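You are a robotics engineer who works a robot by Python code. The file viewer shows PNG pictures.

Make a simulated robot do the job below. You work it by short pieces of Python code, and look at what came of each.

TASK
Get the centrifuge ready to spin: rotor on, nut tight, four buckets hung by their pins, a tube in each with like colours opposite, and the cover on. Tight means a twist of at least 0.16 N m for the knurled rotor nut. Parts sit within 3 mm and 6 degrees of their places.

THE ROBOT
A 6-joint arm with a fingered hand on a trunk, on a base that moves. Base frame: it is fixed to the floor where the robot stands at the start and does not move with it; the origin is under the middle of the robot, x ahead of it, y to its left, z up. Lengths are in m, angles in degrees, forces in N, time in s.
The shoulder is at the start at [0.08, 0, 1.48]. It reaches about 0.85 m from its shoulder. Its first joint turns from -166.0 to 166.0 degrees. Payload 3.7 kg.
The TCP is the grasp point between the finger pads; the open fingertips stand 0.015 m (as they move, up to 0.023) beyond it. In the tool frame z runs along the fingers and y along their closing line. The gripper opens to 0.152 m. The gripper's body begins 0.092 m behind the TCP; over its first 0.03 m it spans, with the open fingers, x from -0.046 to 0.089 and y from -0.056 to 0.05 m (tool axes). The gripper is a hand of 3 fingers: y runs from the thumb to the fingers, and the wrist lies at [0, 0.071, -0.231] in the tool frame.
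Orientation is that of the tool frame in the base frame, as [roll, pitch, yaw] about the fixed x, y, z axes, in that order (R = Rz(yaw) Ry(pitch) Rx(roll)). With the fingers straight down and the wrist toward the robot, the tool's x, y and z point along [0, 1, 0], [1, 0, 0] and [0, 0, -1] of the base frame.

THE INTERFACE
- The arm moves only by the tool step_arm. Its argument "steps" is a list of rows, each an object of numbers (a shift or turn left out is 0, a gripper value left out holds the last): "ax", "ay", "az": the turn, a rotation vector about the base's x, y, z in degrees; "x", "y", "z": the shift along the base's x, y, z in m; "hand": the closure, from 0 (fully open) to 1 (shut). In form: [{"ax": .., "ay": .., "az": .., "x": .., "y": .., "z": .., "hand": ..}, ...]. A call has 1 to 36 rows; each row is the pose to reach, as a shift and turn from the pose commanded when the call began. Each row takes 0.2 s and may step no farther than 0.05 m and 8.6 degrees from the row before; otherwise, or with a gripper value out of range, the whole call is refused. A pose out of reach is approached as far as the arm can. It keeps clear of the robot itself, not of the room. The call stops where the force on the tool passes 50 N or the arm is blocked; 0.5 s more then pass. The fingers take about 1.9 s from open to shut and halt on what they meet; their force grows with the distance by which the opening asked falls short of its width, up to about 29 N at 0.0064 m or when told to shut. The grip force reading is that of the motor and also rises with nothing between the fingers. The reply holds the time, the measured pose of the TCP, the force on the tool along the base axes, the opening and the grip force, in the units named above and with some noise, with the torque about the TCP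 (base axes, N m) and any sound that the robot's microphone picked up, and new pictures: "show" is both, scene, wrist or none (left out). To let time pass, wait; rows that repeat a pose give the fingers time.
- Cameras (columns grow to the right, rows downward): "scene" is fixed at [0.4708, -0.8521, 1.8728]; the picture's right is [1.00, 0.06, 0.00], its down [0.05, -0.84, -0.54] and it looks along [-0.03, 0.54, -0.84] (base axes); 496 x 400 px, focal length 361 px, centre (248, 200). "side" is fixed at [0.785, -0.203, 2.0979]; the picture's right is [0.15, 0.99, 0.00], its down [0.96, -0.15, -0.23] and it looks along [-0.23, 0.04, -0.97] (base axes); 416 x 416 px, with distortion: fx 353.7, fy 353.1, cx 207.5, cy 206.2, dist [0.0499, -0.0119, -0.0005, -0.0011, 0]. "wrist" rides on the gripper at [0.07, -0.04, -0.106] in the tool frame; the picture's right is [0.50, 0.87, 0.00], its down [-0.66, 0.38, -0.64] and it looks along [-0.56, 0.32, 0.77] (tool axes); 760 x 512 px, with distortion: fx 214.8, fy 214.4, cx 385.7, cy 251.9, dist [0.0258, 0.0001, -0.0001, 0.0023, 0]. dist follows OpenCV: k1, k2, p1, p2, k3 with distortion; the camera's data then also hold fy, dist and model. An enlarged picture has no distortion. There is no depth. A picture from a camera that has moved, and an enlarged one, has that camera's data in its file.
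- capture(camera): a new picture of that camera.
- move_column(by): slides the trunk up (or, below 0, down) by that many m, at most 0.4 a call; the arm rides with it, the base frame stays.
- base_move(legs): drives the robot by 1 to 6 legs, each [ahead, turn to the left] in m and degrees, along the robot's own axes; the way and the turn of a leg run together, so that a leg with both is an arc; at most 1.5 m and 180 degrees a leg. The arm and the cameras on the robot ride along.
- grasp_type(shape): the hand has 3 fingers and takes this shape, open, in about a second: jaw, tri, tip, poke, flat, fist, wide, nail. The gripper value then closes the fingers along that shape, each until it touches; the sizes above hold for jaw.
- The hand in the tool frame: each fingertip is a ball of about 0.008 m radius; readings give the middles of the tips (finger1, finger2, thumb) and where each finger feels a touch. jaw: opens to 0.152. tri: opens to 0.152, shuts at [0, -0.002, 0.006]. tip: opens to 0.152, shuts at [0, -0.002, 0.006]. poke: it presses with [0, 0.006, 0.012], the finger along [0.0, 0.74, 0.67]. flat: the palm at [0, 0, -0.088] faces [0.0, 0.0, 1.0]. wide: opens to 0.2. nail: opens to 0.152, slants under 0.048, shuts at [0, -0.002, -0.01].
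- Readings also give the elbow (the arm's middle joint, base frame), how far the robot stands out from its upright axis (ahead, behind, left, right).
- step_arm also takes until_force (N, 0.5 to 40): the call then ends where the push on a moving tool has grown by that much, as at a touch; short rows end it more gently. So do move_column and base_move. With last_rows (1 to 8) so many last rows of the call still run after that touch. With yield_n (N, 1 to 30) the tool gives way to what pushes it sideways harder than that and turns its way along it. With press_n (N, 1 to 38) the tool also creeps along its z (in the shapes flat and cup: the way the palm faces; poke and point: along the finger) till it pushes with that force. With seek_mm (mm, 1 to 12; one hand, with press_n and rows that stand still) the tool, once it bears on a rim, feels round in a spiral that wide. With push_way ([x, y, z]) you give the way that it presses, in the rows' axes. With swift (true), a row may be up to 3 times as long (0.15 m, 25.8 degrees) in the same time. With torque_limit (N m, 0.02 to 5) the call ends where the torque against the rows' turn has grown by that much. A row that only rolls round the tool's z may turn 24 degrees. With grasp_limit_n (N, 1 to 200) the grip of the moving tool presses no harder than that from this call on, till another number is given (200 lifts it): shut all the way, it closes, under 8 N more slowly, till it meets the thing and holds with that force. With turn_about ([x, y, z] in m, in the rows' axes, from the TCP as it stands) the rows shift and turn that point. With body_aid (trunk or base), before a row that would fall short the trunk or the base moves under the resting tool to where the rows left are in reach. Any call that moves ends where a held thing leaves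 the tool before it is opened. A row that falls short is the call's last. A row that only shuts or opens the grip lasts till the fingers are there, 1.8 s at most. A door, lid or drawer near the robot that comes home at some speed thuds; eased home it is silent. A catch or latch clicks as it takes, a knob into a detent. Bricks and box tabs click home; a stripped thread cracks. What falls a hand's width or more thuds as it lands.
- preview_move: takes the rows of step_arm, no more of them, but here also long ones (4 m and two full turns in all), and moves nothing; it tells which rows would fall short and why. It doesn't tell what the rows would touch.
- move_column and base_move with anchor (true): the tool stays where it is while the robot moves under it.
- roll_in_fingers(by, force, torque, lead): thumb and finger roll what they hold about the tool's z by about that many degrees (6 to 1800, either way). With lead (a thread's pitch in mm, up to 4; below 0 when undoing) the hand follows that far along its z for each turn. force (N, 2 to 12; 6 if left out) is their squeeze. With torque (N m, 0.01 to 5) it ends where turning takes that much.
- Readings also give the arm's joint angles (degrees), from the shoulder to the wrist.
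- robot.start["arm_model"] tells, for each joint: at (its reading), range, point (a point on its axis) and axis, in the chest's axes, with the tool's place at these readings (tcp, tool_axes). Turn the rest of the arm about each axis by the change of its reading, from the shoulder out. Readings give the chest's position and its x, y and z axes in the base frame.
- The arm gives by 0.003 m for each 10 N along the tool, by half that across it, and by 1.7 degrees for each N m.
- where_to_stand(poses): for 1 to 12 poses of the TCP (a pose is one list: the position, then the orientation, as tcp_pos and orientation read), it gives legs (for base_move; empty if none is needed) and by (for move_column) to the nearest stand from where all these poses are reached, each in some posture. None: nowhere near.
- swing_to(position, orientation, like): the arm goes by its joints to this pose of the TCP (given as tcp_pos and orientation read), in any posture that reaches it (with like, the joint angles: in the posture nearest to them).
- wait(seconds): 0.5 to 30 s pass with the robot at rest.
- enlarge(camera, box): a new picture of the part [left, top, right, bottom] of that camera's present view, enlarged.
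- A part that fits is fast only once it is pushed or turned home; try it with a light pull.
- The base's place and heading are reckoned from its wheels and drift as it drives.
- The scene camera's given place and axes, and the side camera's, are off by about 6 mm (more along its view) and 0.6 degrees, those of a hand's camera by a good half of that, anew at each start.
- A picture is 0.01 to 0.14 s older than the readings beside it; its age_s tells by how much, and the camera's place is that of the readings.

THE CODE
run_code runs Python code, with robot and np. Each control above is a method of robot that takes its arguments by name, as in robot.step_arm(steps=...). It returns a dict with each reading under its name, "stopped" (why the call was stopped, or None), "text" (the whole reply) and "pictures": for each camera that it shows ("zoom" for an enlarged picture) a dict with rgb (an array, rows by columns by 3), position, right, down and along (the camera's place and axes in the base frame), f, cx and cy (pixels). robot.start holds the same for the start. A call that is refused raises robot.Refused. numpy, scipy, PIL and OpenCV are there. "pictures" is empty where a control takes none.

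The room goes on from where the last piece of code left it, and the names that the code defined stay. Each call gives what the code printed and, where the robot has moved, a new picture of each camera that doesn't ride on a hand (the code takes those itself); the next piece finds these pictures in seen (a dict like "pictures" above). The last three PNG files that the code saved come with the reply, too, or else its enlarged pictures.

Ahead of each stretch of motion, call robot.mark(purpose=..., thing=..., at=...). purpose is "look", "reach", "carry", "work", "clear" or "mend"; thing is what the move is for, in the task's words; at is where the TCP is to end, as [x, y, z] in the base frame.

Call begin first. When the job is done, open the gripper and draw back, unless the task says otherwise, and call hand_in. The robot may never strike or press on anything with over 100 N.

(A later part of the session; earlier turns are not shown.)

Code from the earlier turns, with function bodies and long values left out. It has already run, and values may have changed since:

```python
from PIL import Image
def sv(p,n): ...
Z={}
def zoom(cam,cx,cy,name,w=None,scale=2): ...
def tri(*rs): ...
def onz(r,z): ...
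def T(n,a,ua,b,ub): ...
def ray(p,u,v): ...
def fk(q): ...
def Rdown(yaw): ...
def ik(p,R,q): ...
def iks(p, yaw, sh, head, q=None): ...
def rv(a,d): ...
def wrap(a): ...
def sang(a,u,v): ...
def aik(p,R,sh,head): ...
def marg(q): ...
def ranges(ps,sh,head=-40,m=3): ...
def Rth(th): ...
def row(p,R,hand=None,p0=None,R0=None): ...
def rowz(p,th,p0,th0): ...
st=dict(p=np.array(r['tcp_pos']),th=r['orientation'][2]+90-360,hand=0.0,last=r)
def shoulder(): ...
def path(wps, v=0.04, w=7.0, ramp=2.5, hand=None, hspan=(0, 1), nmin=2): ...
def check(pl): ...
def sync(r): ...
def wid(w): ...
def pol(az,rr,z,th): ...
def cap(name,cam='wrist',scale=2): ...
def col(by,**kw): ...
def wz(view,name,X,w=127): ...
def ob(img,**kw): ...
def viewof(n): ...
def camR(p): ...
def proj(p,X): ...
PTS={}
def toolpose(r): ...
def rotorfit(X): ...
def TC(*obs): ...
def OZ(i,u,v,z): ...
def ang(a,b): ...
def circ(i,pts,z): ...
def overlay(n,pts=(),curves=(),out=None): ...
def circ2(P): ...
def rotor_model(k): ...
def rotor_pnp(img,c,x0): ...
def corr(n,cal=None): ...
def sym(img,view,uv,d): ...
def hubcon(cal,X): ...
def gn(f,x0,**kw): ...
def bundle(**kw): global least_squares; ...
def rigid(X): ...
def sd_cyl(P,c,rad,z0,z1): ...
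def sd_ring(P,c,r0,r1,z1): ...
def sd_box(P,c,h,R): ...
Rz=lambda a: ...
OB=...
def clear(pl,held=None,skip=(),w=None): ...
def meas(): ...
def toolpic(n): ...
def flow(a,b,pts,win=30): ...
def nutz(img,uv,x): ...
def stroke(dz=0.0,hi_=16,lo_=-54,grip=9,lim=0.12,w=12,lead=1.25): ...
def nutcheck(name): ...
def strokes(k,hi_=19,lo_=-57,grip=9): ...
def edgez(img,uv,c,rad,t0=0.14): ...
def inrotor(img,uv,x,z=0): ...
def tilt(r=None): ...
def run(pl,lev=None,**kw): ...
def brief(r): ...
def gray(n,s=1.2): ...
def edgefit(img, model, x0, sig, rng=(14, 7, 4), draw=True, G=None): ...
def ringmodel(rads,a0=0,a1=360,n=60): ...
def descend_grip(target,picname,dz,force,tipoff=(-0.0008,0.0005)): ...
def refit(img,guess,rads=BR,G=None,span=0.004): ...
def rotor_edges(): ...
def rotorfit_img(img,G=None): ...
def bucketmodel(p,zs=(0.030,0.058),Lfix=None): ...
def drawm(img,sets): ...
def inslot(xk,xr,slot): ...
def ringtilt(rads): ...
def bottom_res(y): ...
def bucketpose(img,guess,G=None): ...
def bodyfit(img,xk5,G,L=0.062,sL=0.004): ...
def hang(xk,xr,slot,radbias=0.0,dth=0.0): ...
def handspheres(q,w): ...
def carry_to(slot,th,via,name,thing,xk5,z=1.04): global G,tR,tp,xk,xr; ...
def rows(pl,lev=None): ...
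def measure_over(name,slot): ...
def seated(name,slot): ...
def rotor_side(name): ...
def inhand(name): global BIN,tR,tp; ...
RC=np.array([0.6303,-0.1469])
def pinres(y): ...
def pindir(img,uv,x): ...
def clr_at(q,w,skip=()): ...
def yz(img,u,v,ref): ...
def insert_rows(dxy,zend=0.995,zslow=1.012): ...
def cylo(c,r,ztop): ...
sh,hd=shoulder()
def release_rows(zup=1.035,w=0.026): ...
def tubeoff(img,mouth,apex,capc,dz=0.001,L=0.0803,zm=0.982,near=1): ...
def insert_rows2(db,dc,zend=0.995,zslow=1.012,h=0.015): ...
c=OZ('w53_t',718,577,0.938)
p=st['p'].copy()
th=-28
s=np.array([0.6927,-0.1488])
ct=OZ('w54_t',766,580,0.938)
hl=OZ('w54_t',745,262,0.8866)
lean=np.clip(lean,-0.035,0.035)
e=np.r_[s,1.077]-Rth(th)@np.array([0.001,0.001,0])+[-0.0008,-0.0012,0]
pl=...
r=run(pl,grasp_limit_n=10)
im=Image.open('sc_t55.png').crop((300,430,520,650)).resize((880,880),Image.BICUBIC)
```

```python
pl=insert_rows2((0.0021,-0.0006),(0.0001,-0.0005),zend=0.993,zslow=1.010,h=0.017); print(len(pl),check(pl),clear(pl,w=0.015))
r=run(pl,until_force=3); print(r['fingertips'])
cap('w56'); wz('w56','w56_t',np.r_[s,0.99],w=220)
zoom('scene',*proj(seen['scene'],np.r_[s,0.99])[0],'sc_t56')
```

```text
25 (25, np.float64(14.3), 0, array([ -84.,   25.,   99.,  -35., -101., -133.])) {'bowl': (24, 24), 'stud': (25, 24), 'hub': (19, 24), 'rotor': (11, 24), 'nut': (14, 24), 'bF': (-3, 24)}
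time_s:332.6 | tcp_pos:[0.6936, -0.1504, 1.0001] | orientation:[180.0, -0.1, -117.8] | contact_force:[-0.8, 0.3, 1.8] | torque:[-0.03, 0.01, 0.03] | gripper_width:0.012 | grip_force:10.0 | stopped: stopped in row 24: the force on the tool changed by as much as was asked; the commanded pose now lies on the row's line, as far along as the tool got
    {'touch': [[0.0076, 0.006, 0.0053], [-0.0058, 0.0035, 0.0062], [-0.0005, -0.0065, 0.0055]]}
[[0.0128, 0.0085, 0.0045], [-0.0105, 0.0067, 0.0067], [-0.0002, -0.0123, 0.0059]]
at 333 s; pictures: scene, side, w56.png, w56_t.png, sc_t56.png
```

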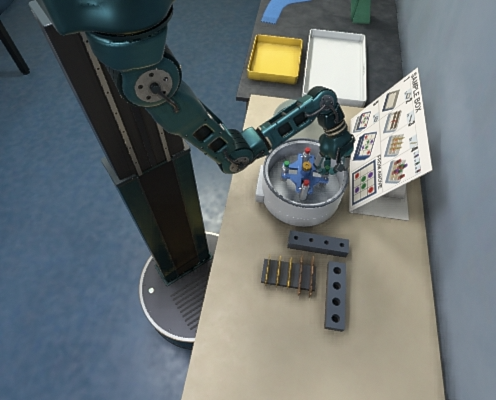

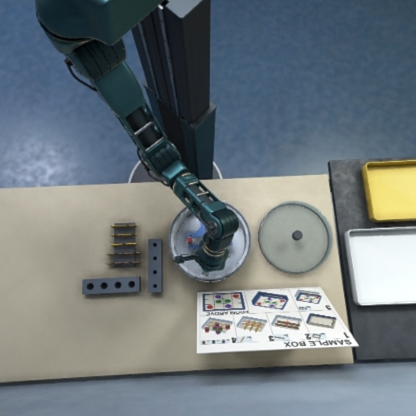

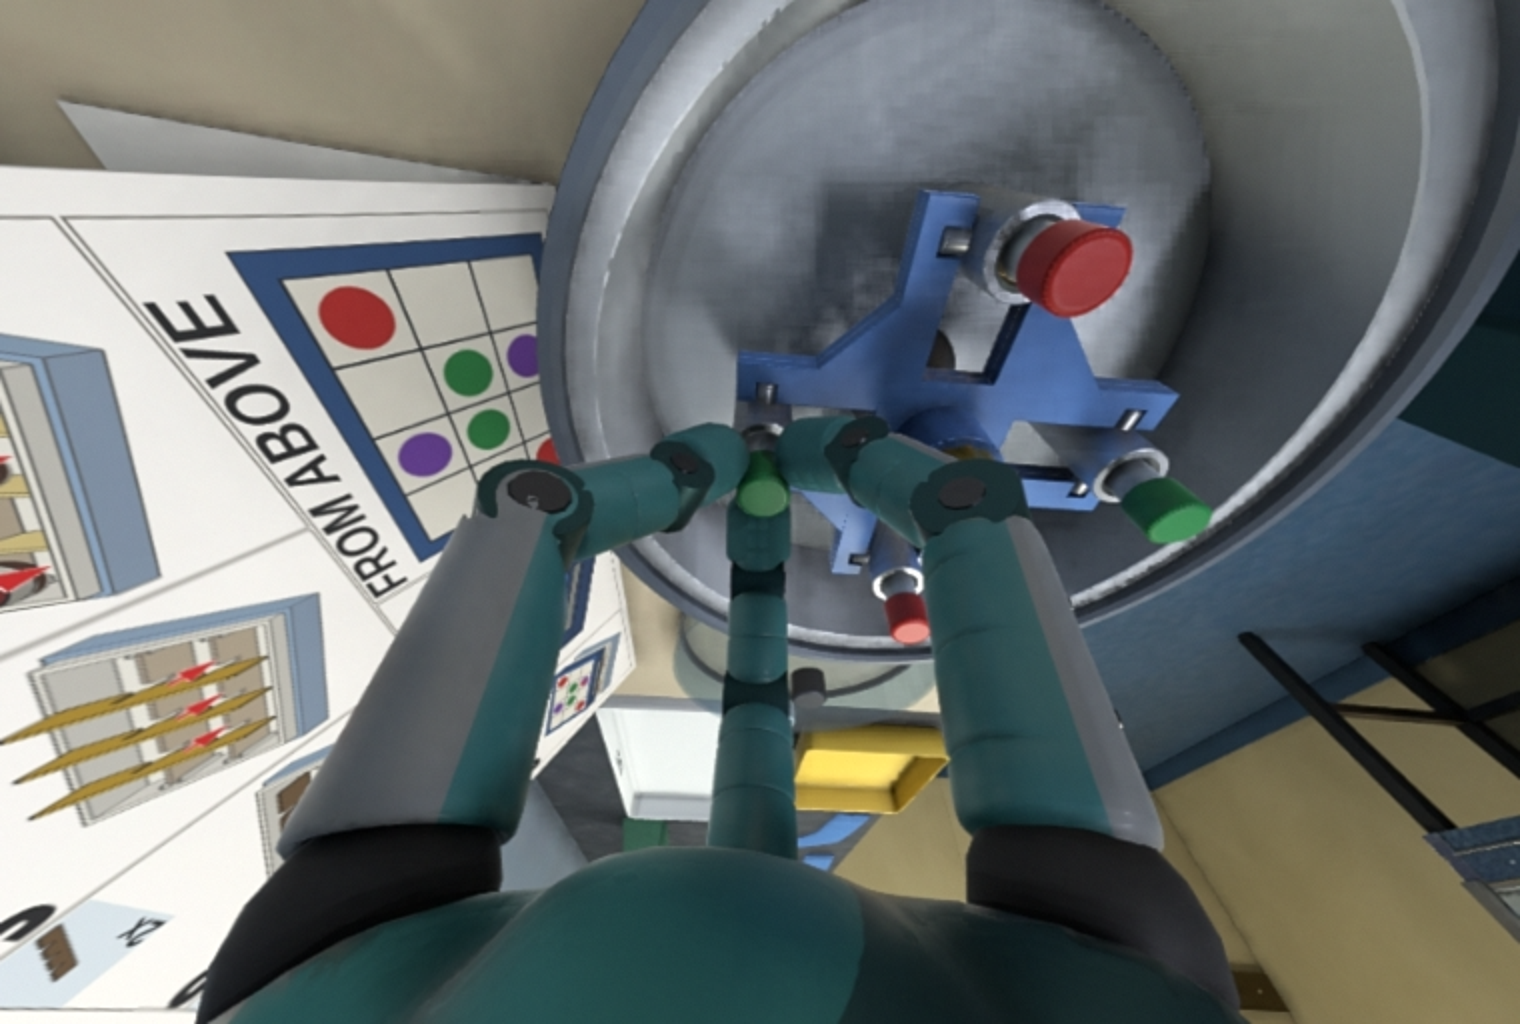

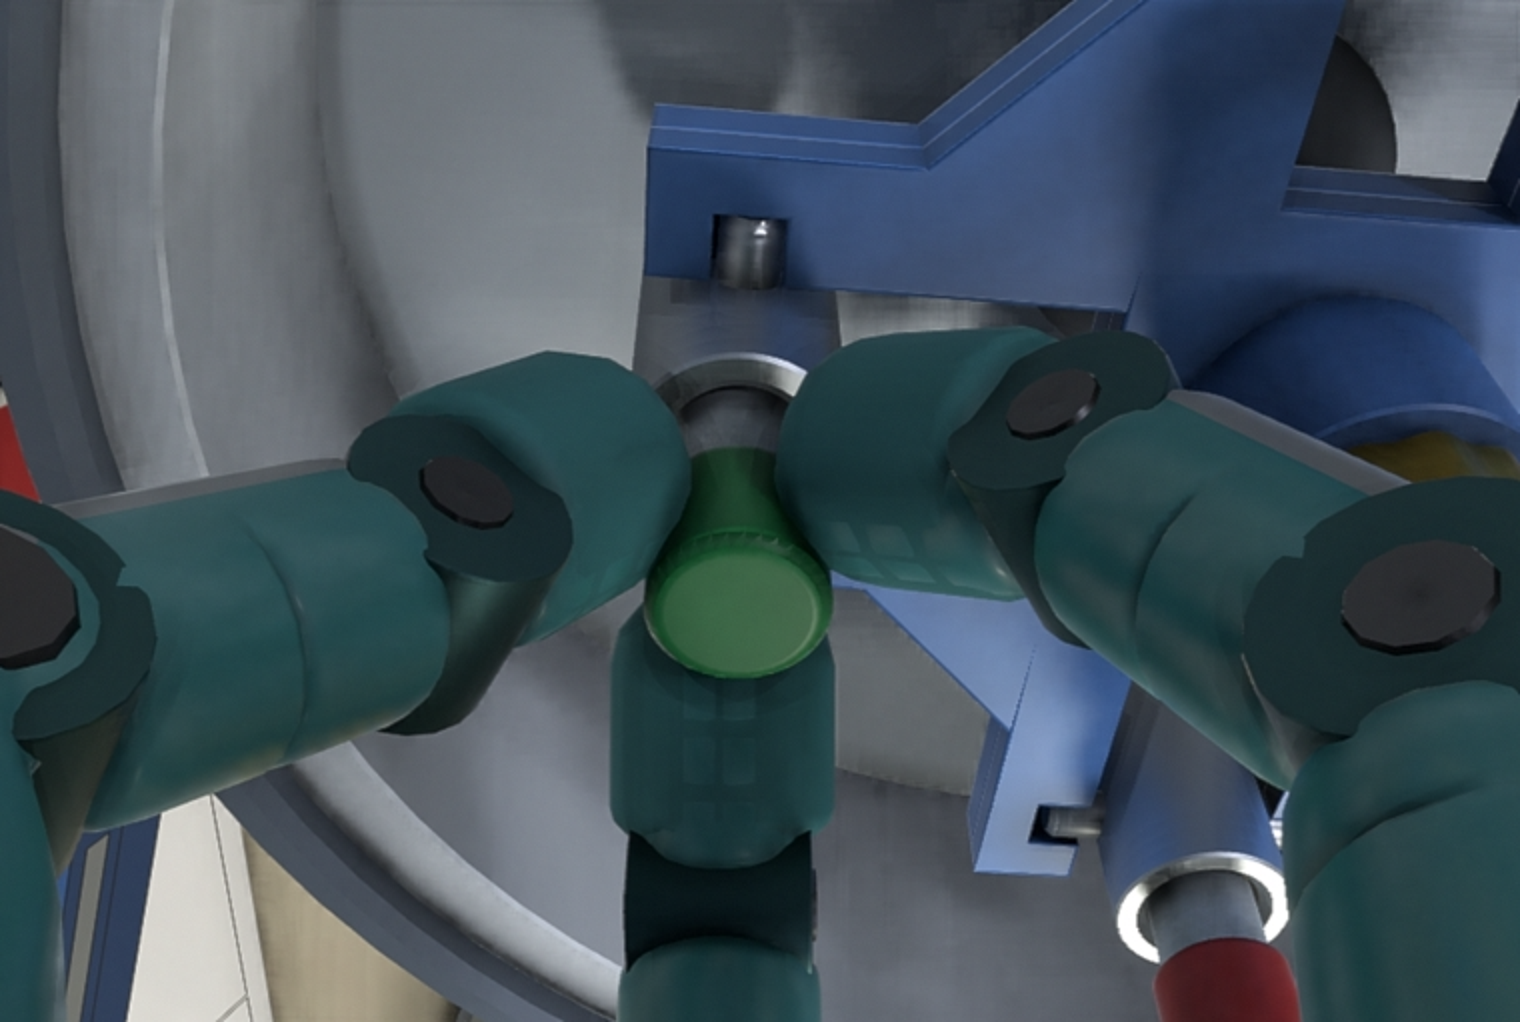

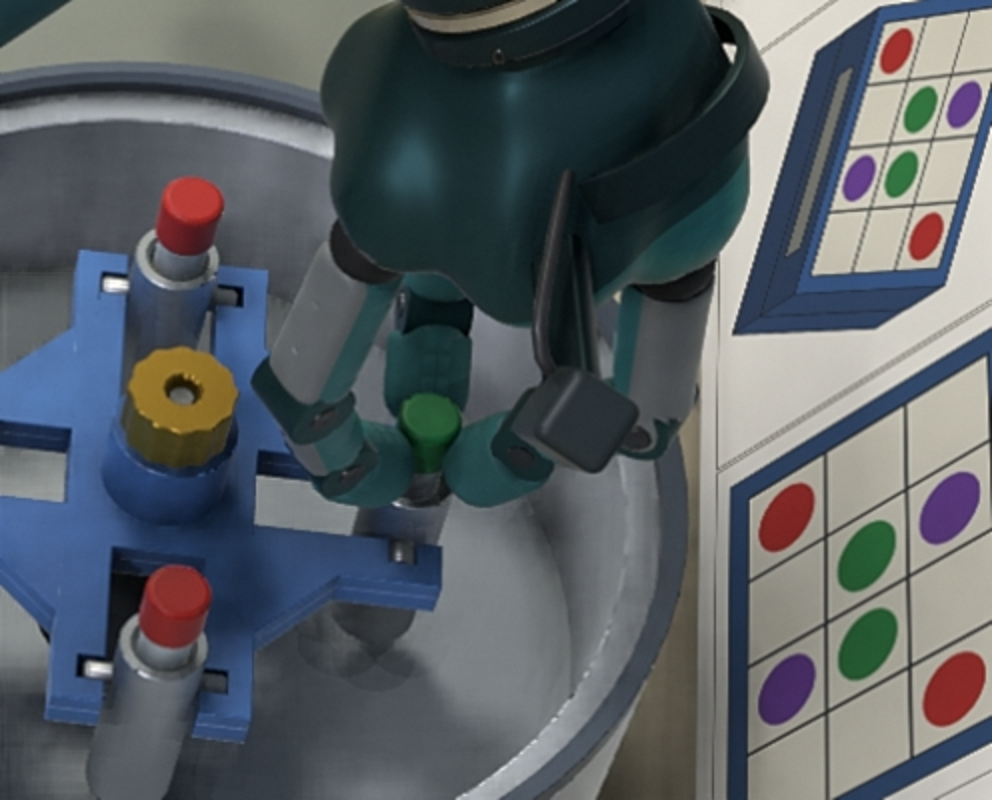

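```python
k=PTS['knob']
zoom('side',*proj(seen['side'],k-[0,0,0.04])[0],'si_cov2',w=92)
zoom('scene',*proj(seen['scene'],k-[0,0,0.03])[0],'sc_cov2',w=90)
print([n for n in Z if 'cov' in n or 'bowl' in n])
```

```text
['si_cov', 'sc_cov', 'si_bowl', 'si_cov2', 'sc_cov2']
at 333 s; pictures: si_cov2.png, sc_cov2.png
```

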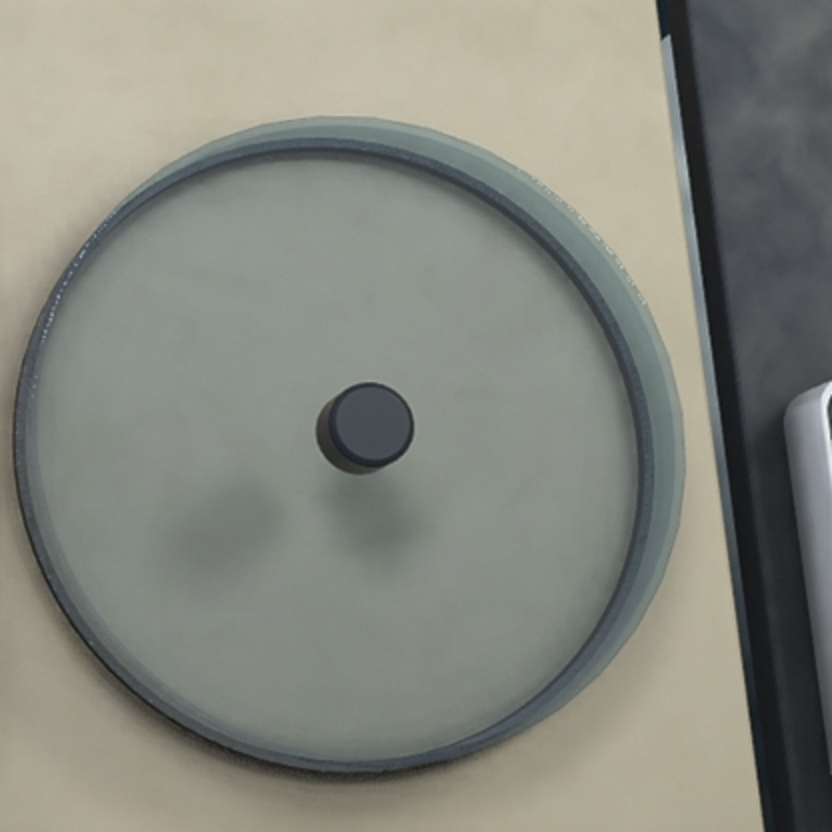

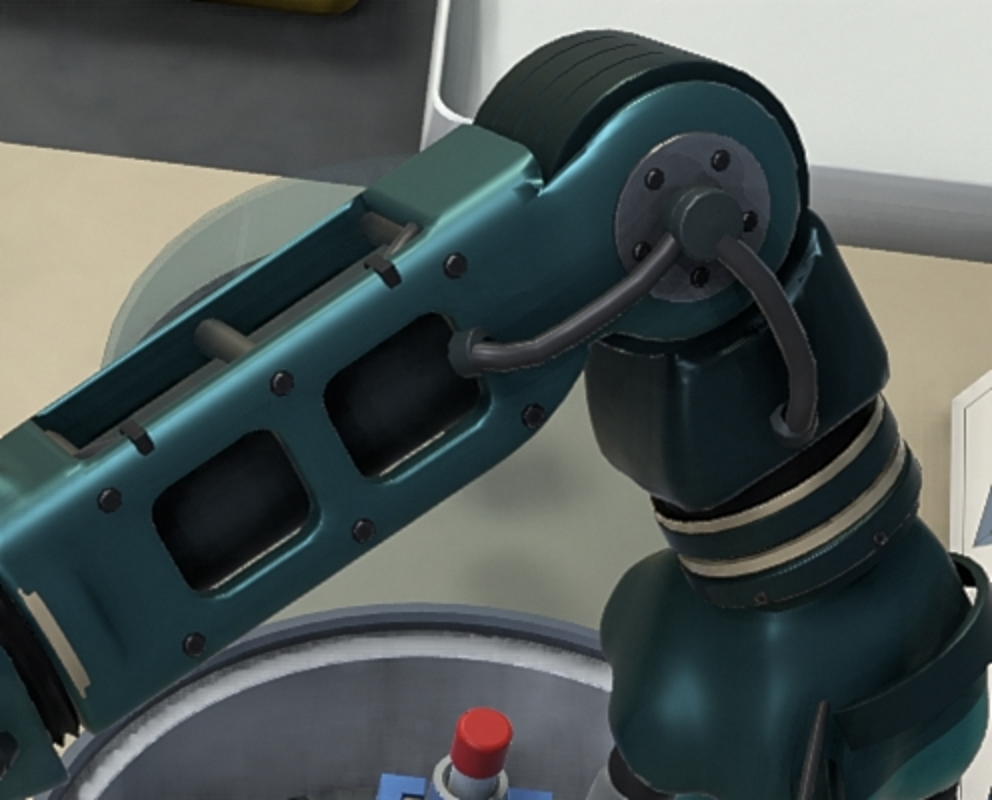

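View /workdir/runs/start0/sc_cov.png

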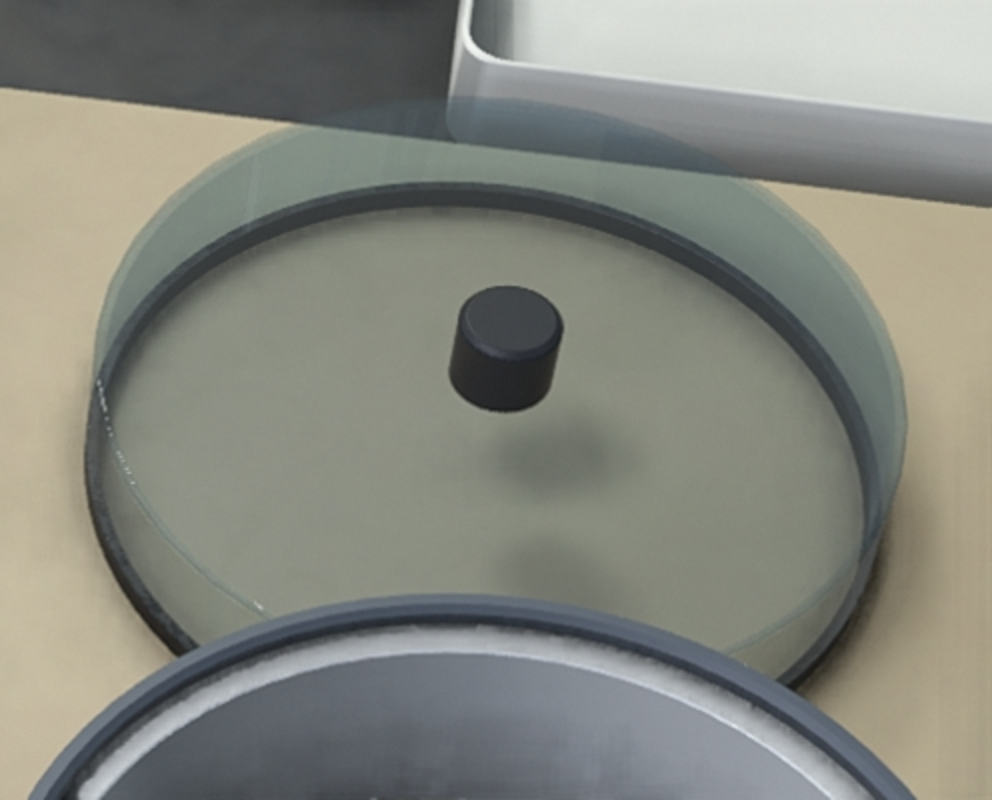

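```python
def radprof(img,c,z,angs,rs):
    p=corr(img); im=np.array(Image.open(img+'.png').convert('RGB')).astype(float)
    out=[]
    for a in angs:
        X=np.stack([c[0]+rs*np.cos(np.radians(a)),c[1]+rs*np.sin(np.radians(a)),np.full_like(rs,z)],1); uv=proj(p,X)
        out.append(np.stack([ndi.map_coordinates(im[:,:,k],[uv[:,1]-0.5,uv[:,0]-0.5],order=1,cval=0) for k in range(3)],1))
    return np.array(out)
import scipy.ndimage as ndi
print('foot outer',circ('si_cov2',[(13,455),(40,585),(110,685),(200,745),(330,774)],0.8505))
print('foot inner',circ('si_cov2',[(310,159),(480,205),(600,330),(637,480),(590,640),(200,180)],0.8505))
for z in (0.885,0.89,0.895):
    print('top',z,circ('si_cov2',[(340,116),(200,150),(520,170),(645,300),(686,450),(650,605),(560,710)],z),circ('sc_cov',[(480,97),(260,140),(130,250),(95,350),(750,178),(865,290),(907,420)],z))
for z in (0.914,0.916,0.918):
    print('knob',z,circ('si_cov2',[(371,382),(414,425),(371,467),(328,425)],z),circ('sc_cov',[(458,320),(510,286),(564,326),(510,361)],z))
for z in (0.89,0.894): print('knob foot',z,circ('si_cov2',[(316,432),(330,462),(360,474)],z),circ('sc_cov',[(449,370),(470,402),(505,411),(540,397),(555,372)],z))
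```

```text
foot outer (array([0.6503, 0.1445, 0.118 ]), np.float64(0.0002))
foot inner (array([0.6456, 0.153 , 0.121 ]), np.float64(0.0004))
top 0.885 (array([0.6425, 0.1559, 0.126 ]), np.float64(0.0005)) (array([0.6446, 0.1592, 0.1256]), np.float64(0.0003))
top 0.89 (array([0.6431, 0.1546, 0.1254]), np.float64(0.0005)) (array([0.6438, 0.1542, 0.125 ]), np.float64(0.0003))
top 0.895 (array([0.6437, 0.1532, 0.1249]), np.float64(0.0005)) (array([0.6431, 0.1492, 0.1244]), np.float64(0.0003))
knob 0.914 (array([0.6429, 0.1534, 0.0162]), np.float64(0.0)) (array([0.6437, 0.1538, 0.016 ]), np.float64(0.0001))
knob 0.916 (array([0.6431, 0.1529, 0.0162]), np.float64(0.0)) (array([0.6434, 0.1517, 0.0159]), np.float64(0.0001))
knob 0.918 (array([0.6434, 0.1523, 0.0161]), np.float64(0.0)) (array([0.6431, 0.1497, 0.0159]), np.float64(0.0001))
knob foot 0.89 (array([0.6425, 0.1544, 0.0159]), np.float64(0.0)) (array([0.6441, 0.1574, 0.0163]), np.float64(0.0009))
knob foot 0.894 (array([0.643 , 0.1533, 0.0159]), np.float64(0.0)) (array([0.6435, 0.1533, 0.0163]), np.float64(0.0009))
at 333 s; pictures: none, as the robot has not moved
```

```python
rs=np.arange(0.105,0.140,0.0001)
def edges(img,a,z=0.981,da=2):
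    pr=radprof(img,RC,z,np.linspace(a-da,a+da,21),rs).mean(0); g=np.linalg.norm(ndi.gaussian_filter1d(pr,1.5,axis=0,order=1),axis=1)
    pk=[i for i in range(2,len(g)-2) if g[i]==g[max(0,i-6):i+7].max() and g[i]>0.9]
    o=corr(img)['position']; e=np.array([np.cos(np.radians(a)),np.sin(np.radians(a))]); X=np.array(RC[:2])+0.125*e
    slope=((X-o[:2])@e)/(o[2]-z)
    print(img,a,'dr per dz down',round(slope,2),[(round(rs[i]*1000,1),int(pr[min(i+4,len(pr)-1)].mean())) for i in pk])
for img,a in (('w51_t',180),('w51_t',165),('w51_t',125),('w43_t',135),('w43_t',50),('sc_t43',90),('sc_t44',90),('sc_t47',270),('si_t53',180),('si_t53',90),('si_t53',0),('si_t49',180),('si_t49',90),('w55_t',0),('w55_t',-15),('w56_t',-10),('w44_t',90),('w52_t',180),('w52_t',95)):
    edges(img,a)
```

```text
w51_t 180 dr per dz down 0.4 [(np.float64(114.0), 130), (np.float64(114.8), 186), (np.float64(117.6), 163), (np.float64(119.9), 85), (np.float64(122.7), 40), (np.float64(124.2), 60), (np.float64(127.0), 100), (np.float64(130.8), 158)]
w51_t 165 dr per dz down 0.51 [(np.float64(110.2), 28), (np.float64(113.9), 34), (np.float64(123.6), 44), (np.float64(125.0), 31), (np.float64(127.4), 37)]
w51_t 125 dr per dz down 0.8 [(np.float64(108.8), 53), (np.float64(109.7), 47), (np.float64(110.5), 51), (np.float64(111.9), 42), (np.float64(116.3), 29)]
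w43_t 135 dr per dz down 0.76 [(np.float64(110.1), 159), (np.float64(111.1), 209), (np.float64(113.0), 186), (np.float64(117.1), 82), (np.float64(119.4), 34), (np.float64(122.3), 69), (np.float64(125.7), 126), (np.float64(129.4), 162), (np.float64(132.0), 139), (np.float64(133.4), 130), (np.float64(134.1), 126), (np.float64(136.9), 106), (np.float64(139.7), 66)]
w43_t 50 dr per dz down 0.7 [(np.float64(111.0), 152), (np.float64(116.0), 95), (np.float64(119.2), 52), (np.float64(120.2), 40), (np.float64(122.8), 80), (np.float64(126.2), 71), (np.float64(129.8), 151)]
sc_t43 90 dr per dz down 0.91 [(np.float64(108.0), 161), (np.float64(111.8), 153), (np.float64(114.1), 68), (np.float64(117.3), 51)]
sc_t44 90 dr per dz down 0.91 [(np.float64(111.8), 35), (np.float64(112.8), 21), (np.float64(120.8), 36), (np.float64(129.5), 44)]
sc_t47 270 dr per dz down -0.63 [(np.float64(109.3), 45), (np.float64(110.2), 51), (np.float64(120.0), 61), (np.float64(124.8), 143), (np.float64(128.7), 85), (np.float64(133.0), 63), (np.float64(138.4), 0)]
si_t53 180 dr per dz down 0.25 [(np.float64(116.0), 164), (np.float64(117.9), 180), (np.float64(121.4), 97), (np.float64(124.1), 50), (np.float64(125.3), 60), (np.float64(127.9), 110), (np.float64(131.9), 132)]
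si_t53 90 dr per dz down 0.14 [(np.float64(105.4), 156), (np.float64(107.1), 144), (np.float64(109.6), 85), (np.float64(117.4), 169), (np.float64(121.2), 165), (np.float64(125.5), 84), (np.float64(128.3), 108), (np.float64(132.4), 139)]
si_t53 0 dr per dz down -0.03 [(np.float64(105.9), 140), (np.float64(118.5), 192), (np.float64(119.7), 185), (np.float64(122.6), 176), (np.float64(124.2), 164), (np.float64(126.5), 99), (np.float64(127.9), 96), (np.float64(132.6), 134), (np.float64(134.4), 64)]
si_t49 180 dr per dz down 0.25 [(np.float64(105.3), 53), (np.float64(115.9), 148), (np.float64(119.3), 166), (np.float64(121.6), 88), (np.float64(123.5), 47), (np.float64(125.2), 59), (np.float64(127.8), 109), (np.float64(131.9), 136), (np.float64(136.1), 53)]
si_t49 90 dr per dz down 0.14 [(np.float64(105.3), 150), (np.float64(107.3), 138), (np.float64(109.7), 64), (np.float64(117.4), 170), (np.float64(119.0), 181), (np.float64(120.9), 165), (np.float64(123.4), 143), (np.float64(125.6), 76), (np.float64(128.4), 110), (np.float64(132.5), 141)]
w55_t 0 dr per dz down 0.31 [(np.float64(105.4), 119), (np.float64(115.0), 157), (np.float64(118.5), 119), (np.float64(120.6), 106), (np.float64(122.3), 94), (np.float64(123.5), 59), (np.float64(131.2), 141), (np.float64(133.4), 58), (np.float64(137.4), 120)]
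w55_t -15 dr per dz down 0.22 [(np.float64(107.9), 101), (np.float64(108.8), 107), (np.float64(109.9), 115), (np.float64(112.5), 129), (np.float64(116.4), 161), (np.float64(120.4), 131), (np.float64(121.2), 124), (np.float64(124.5), 76), (np.float64(127.8), 75), (np.float64(131.7), 109), (np.float64(133.9), 119), (np.float64(135.0), 84), (np.float64(139.0), 76)]
w56_t -10 dr per dz down 0.41 [(np.float64(111.0), 116), (np.float64(114.8), 147), (np.float64(117.2), 123), (np.float64(119.1), 114), (np.float64(120.1), 108), (np.float64(123.2), 60), (np.float64(124.7), 72), (np.float64(127.6), 68), (np.float64(128.9), 19)]
w44_t 90 dr per dz down 1.22 [(np.float64(118.1), 42), (np.float64(119.5), 36), (np.float64(121.1), 27), (np.float64(122.2), 21), (np.float64(123.8), 27), (np.float64(127.3), 39), (np.float64(138.9), 58)]
w52_t 180 dr per dz down 0.66 [(np.float64(105.2), 46), (np.float64(116.8), 43), (np.float64(119.1), 34), (np.float64(125.8), 38), (np.float64(139.1), 34)]
w52_t 95 dr per dz down 1.63 [(np.float64(105.7), 157), (np.float64(107.3), 64)]
at 333 s; pictures: none, as the robot has not moved
```

```python
sh,hd=shoulder(); print(sh,hd)
k=np.array([0.6433,0.1528,0.9155])
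for dz in (0,0.06,0.08,0.10,0.12,0.14,0.16):
    s2=sh-[0,0,dz]
    print(dz,ranges([k-[0,0,0.004],k+[0,0,0.03]],s2,hd,8),[round(marg(aik(k-[0,0,0.004],Rth(th),s2,hd)),1) for th in (-20,-10,0,10,20)],aik(k-[0,0,0.004],Rth(0),s2,hd))
print(ranges([np.r_[RC[:2],1.085],np.r_[RC[:2],1.03]],sh,hd,3),ranges([np.r_[k[:2],1.085]],sh,hd,3))
print([round(marg(aik(np.r_[RC[:2],1.085],Rth(th),sh,hd)),1) for th in (-20,-10,0,10,20)])
print(robot.start['arm_model'])
```

```text
[ 0.2858 -0.3439  1.4777] -50.09539147504182
0 {-1: None, 1: None} [-99, -99, -99, -99, -99] None
0.06 {-1: None, 1: None} [-99, -99, -99, -99, -99] None
0.08 {-1: (27, 42), 1: (66, 81)} [-99, -99, -99, -99, -99] None
0.1 {-1: (15, 42), 1: (69, 93)} [-99, -99, -99, -99, np.float64(25.2)] None
0.12 {-1: (6, 39), 1: (69, 102)} [-99, -99, -99, np.float64(24.5), np.float64(34.3)] None
0.14 {-1: (0, 39), 1: (69, 108)} [-99, -99, np.float64(18.8), np.float64(33.2), np.float64(35.6)] [-110.0941   62.132    20.7877  -37.6921  -65.563  -109.2852]
0.16 {-1: (-6, 39), 1: (69, 114)} [-99, -99, np.float64(29.5), np.float64(38.9), np.float64(33.5)] [-110.0941   59.2843   31.5134  -35.8521  -71.8775 -114.3447]
{-1: (-33, 15), 1: (45, 93)} {-1: (-9, 45), 1: (66, 117)}
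[np.float64(9.2), np.float64(12.8), np.float64(15.8), np.float64(8.9), np.float64(0.4)]
{'at': [93.19, 38.2, 0.0, 86.36, -44.58, -113.89, -115.93], 'range': [[-164.0, 164.0], [-66.0, 124.0], [0.0, 0.0], [2.0, 147.0], [-164.0, 164.0], [-115.0, 55.0], [-172.0, 172.0]], 'point': [[0.0801, 0.0003, 0.0983], [0.0801, 0.0002, 0.0001], [0.0765, -0.063, -0.0804], [0.0668, -0.238, -0.2465], [0.0618, -0.3267, -0.2278], [0.0536, -0.4731, -0.1269], [0.0087, -0.4731, -0.1805]], 'axis': [[0.0, -0.0002, -1.0], [-0.9984, 0.0557, 0.0], [0.0, 0.0, 0.0], [-0.9984, 0.0557, 0.0], [-0.0459, -0.8222, 0.5673], [-0.6889, 0.4373, 0.5781], [-0.6428, -0.0001, -0.766]], 'slides': [False, False, False, False, False, False, False], 'tcp': [-0.0171, -0.4731, -0.3574], 'tool_axes': [[0.0, 1.0, -0.0001], [1.0, 0.0, 0.0], [0.0, -0.0001, -1.0]]}
at 333 s; pictures: none, as the robot has not moved
```

```python
OB['tF']=cylo((0.693,-0.149),0.008,1.005)
p=st['p'].copy(); th=8; th0=st['th']
pre=np.r_[k[:2],1.083]
pl0=[(np.r_[p,th0],wid(0.026))]
pl1=path([[p[0],p[1],1.034,th0],[p[0]-0.008,p[1]+0.05,1.06,th0+7],[pre[0],pre[1],pre[2],th]],v=0.038,ramp=3,hand=None)
n=len(pl1); pl1=[(q,wid(0.026+(0.05-0.026)*np.clip((i-2)/6,0,1))) for i,(q,h) in enumerate(pl1)]
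print(check(pl1),clear(pl1))
for q,h in pl1: print(q.round(4),round(h,3))
c_=clear(pl1)
assert all(v[0]>=5 for kk,v in c_.items() if kk!='tF') and check(pl1)[1]>4
robot.mark(purpose='clear',thing='second green tube',at=[float(p[0]),float(p[1]),1.034])
r=run(pl0)
robot.mark(purpose='reach',thing='cover',at=[float(k[0]),float(k[1]),0.912])
r=run(pl1,lev=(tilt(),3,9)); print(r['orientation'])
assert r['stopped'] is None and np.linalg.norm(meas()-pre)<0.005
r=col(-0.14)
cap('w57'); wz('w57','w57_k',k+[0,0,-0.01],w=220)
zoom('side',*proj(seen['side'],[0.63,-0.147,0.99])[0],'si_t57',w=92)
```

```text
(13, np.float64(18.8), 3, array([ -88.,   26.,   94.,  -34.,  -96., -131.])) {'bowl': (26, 0), 'stud': (29, 0), 'hub': (23, 0), 'rotor': (21, 0), 'nut': (18, 0), 'bF': (8, 0), 'tF': (3, 0)}
[  0.6936  -0.1504   1.006  -27.8   ] 0.829
[  0.6936  -0.1504   1.0235 -27.8   ] 0.829
[  0.6917  -0.1383   1.0472 -26.0541] 0.829
[  0.6865  -0.1057   1.0589 -21.4938] 0.803
[  0.6809  -0.0715   1.0651 -17.1157] 0.776
[  0.6753  -0.0373   1.0704 -12.8512] 0.75
[ 0.6696 -0.0028  1.0747 -8.7108] 0.724
[ 0.6638  0.0317  1.078  -4.7118] 0.697
[ 0.658   0.0662  1.0805 -0.8681] 0.671
[0.6522 0.1008 1.0821 2.8098] 0.671
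[0.6473 0.1297 1.0828 5.7425] 0.671
[0.6443 0.147  1.083  7.4431] 0.671
[0.6433 0.1528 1.083  8.    ] 0.671
time_s:333.7 | tcp_pos:[0.6935, -0.1504, 0.9996] | orientation:[180.0, -0.1, -117.8] | contact_force:[0.1, 0.2, -0.1] | torque:[0.04, 0.0, -0.01] | gripper_width:0.0261 | grip_force:0.1 | stopped: None
    {'mean force': [-0.03, 0.02, 0.7]}
time_s:336.8 | tcp_pos:[0.6447, 0.1536, 1.0825] | orientation:[-179.9, -0.1, -82.0] | contact_force:[0.6, 0.9, 0.3] | torque:[0.0, 0.0, -0.04] | gripper_width:0.05 | grip_force:0.1 | stopped: None
[-179.9, -0.1, -82.0]
time_s:339.2 | tcp_pos:[0.6442, 0.154, 0.9446] | orientation:[-179.8, 0.0, -82.0] | contact_force:[0.0, 0.3, -0.2] | torque:[-0.02, 0.0, -0.03] | gripper_width:0.05 | grip_force:0.1 | stopped: None
[0.2336, -0.2817, 1.3404] [-0.699, 0.141]
at 339 s; pictures: scene, side, w57.png, w57_k.png, si_t57.png
```

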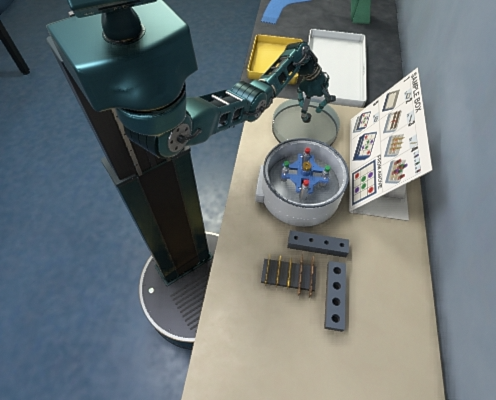

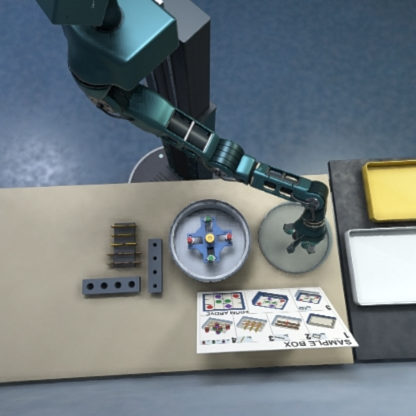

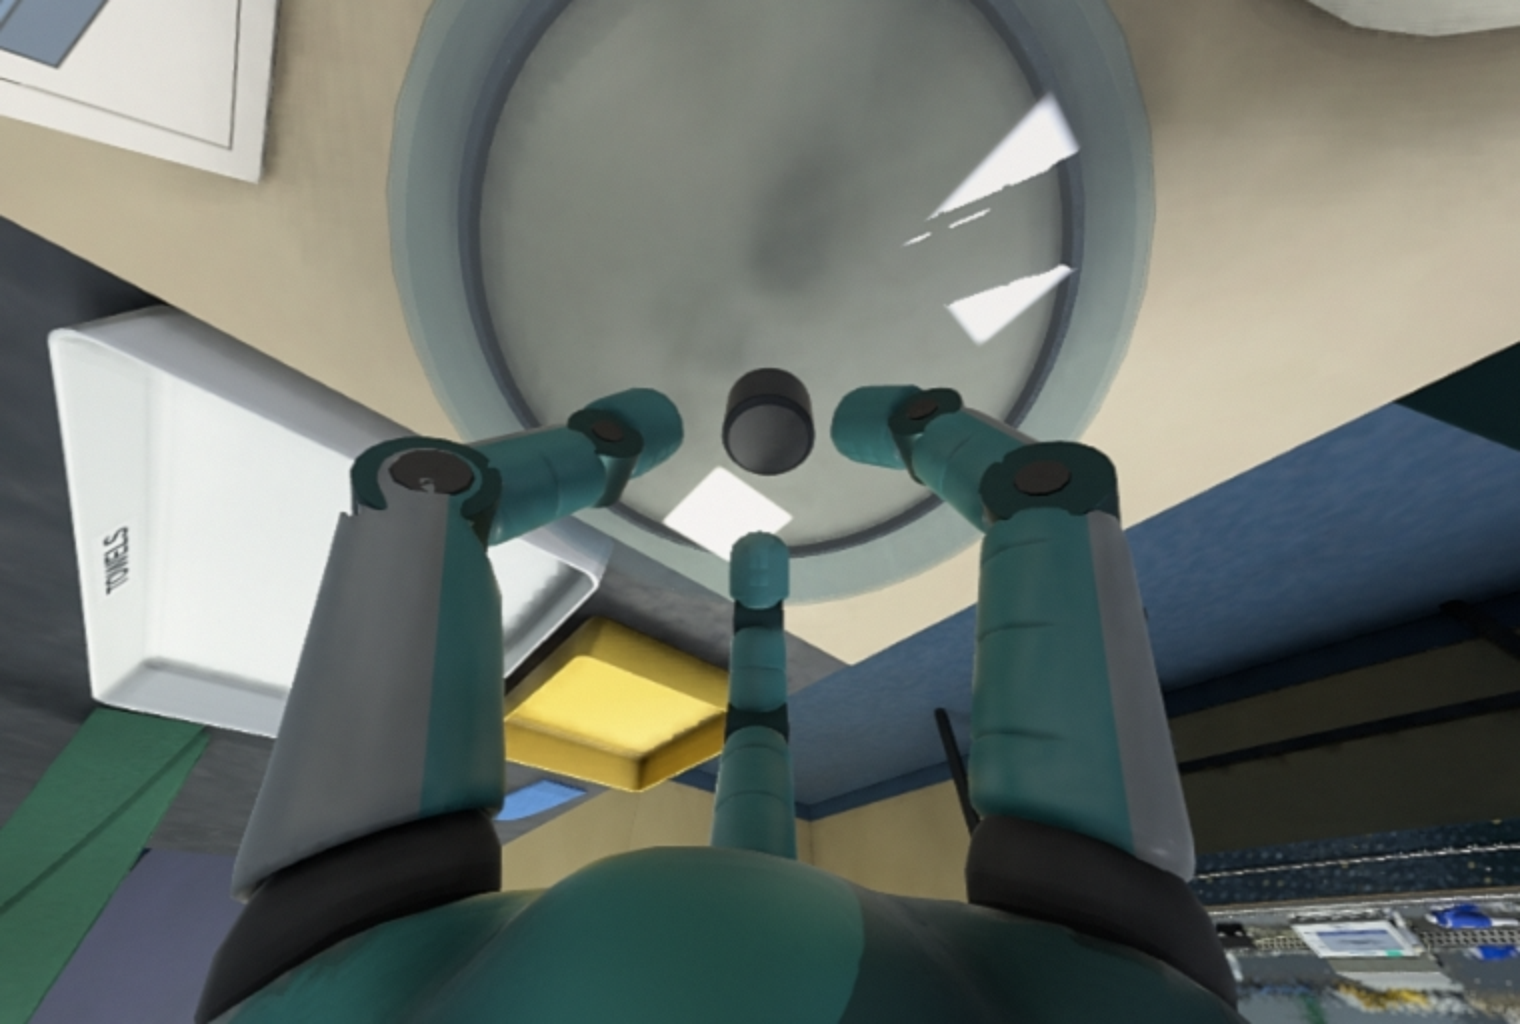

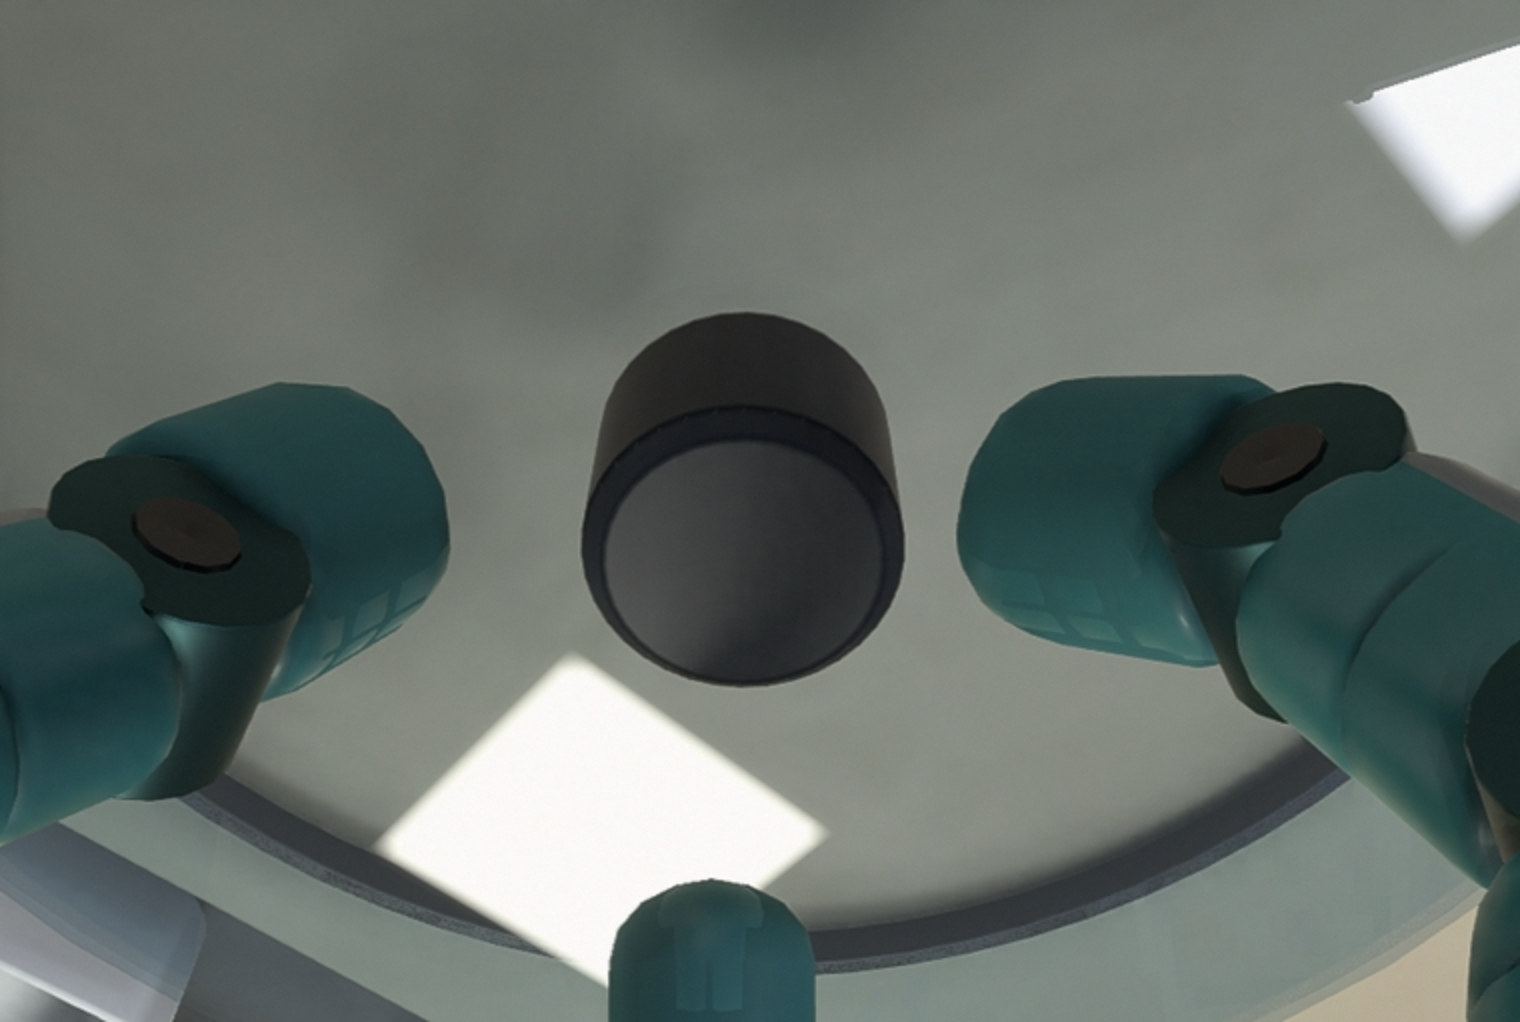

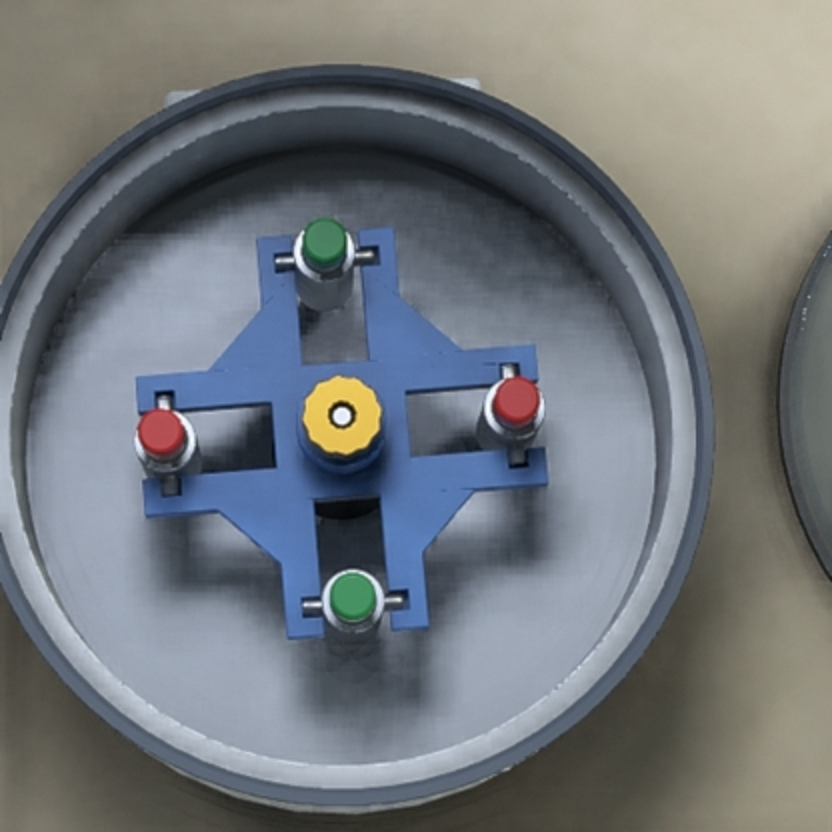

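```python
zoom('scene',*proj(seen['scene'],[0.63,-0.147,0.98])[0],'sc_t57',w=83)
zoom('side',*proj(seen['side'],[0.63,-0.147,0.99])[0],'si_t57b',w=69)
names=[n for n in Z if n.startswith('si')]; print(names)
def nutang(img):
    angs=np.arange(0,360,1.0); rr=np.arange(0.010,0.018,0.0001)
    pr=radprof(img,RC,1.004,angs,rr); m=((pr[:,:,0]-pr[:,:,2])>90).astype(float)
    R=rr[0]+m.sum(1)*0.0001; F=(R*np.exp(-1j*12*np.radians(angs))).mean()
    return round(R.mean()*1000,1),round(abs(F)*2000,2),round(-np.degrees(np.angle(F))/12,1)
for n in names[-22:]:
    try: print(n,nutang(n))
    except Exception as e: print(n,e)
```

```text
['si_rotor', 'si_spin', 'si_buck', 'si_tube', 'si_cov', 'si_bowl', 'si_hand0', 'si', 'si_hand1', 'si_sq', 'si_rotor2', 'si_r8', 'si_r10', 'si_r23', 'si_b25', 'si_r28', 'si_r32', 'si_r37', 'si_r41', 'si_t43', 'si_t49', 'si_t53', 'si_cov2', 'si_t57', 'si_t57b']
si_tube (np.float64(10.0), np.float64(0.0), np.float64(-7.7))
si_cov (np.float64(10.0), np.float64(0.0), np.float64(-7.7))
si_bowl (np.float64(10.0), np.float64(0.0), np.float64(-7.7))
si_hand0 (np.float64(10.0), np.float64(0.0), np.float64(-7.7))
si [Errno 2] No such file or directory: 'si.png'
si_hand1 (np.float64(10.0), np.float64(0.0), np.float64(-7.7))
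si_sq (np.float64(10.0), np.float64(0.0), np.float64(-7.7))
si_rotor2 (np.float64(10.0), np.float64(0.0), np.float64(-7.7))
si_r8 (np.float64(10.0), np.float64(0.0), np.float64(-7.7))
si_r10 (np.float64(10.0), np.float64(0.0), np.float64(-7.7))
si_r23 (np.float64(13.1), np.float64(0.32), np.float64(0.8))
si_b25 (np.float64(10.9), np.float64(0.1), np.float64(3.8))
si_r28 (np.float64(13.1), np.float64(0.32), np.float64(0.7))
si_r32 (np.float64(13.1), np.float64(0.33), np.float64(0.7))
si_r37 (np.float64(13.1), np.float64(0.33), np.float64(0.7))
si_r41 (np.float64(13.1), np.float64(0.33), np.float64(0.7))
si_t43 (np.float64(12.6), np.float64(0.32), np.float64(0.1))
si_t49 (np.float64(13.0), np.float64(0.29), np.float64(0.6))
si_t53 (np.float64(13.0), np.float64(0.28), np.float64(0.6))
si_cov2 (np.float64(10.0), np.float64(0.0), np.float64(-7.7))
si_t57 (np.float64(13.0), np.float64(0.29), np.float64(0.5))
si_t57b (np.float64(13.1), np.float64(0.31), np.float64(0.7))
at 339 s; pictures: sc_t57.png, si_t57b.png
```

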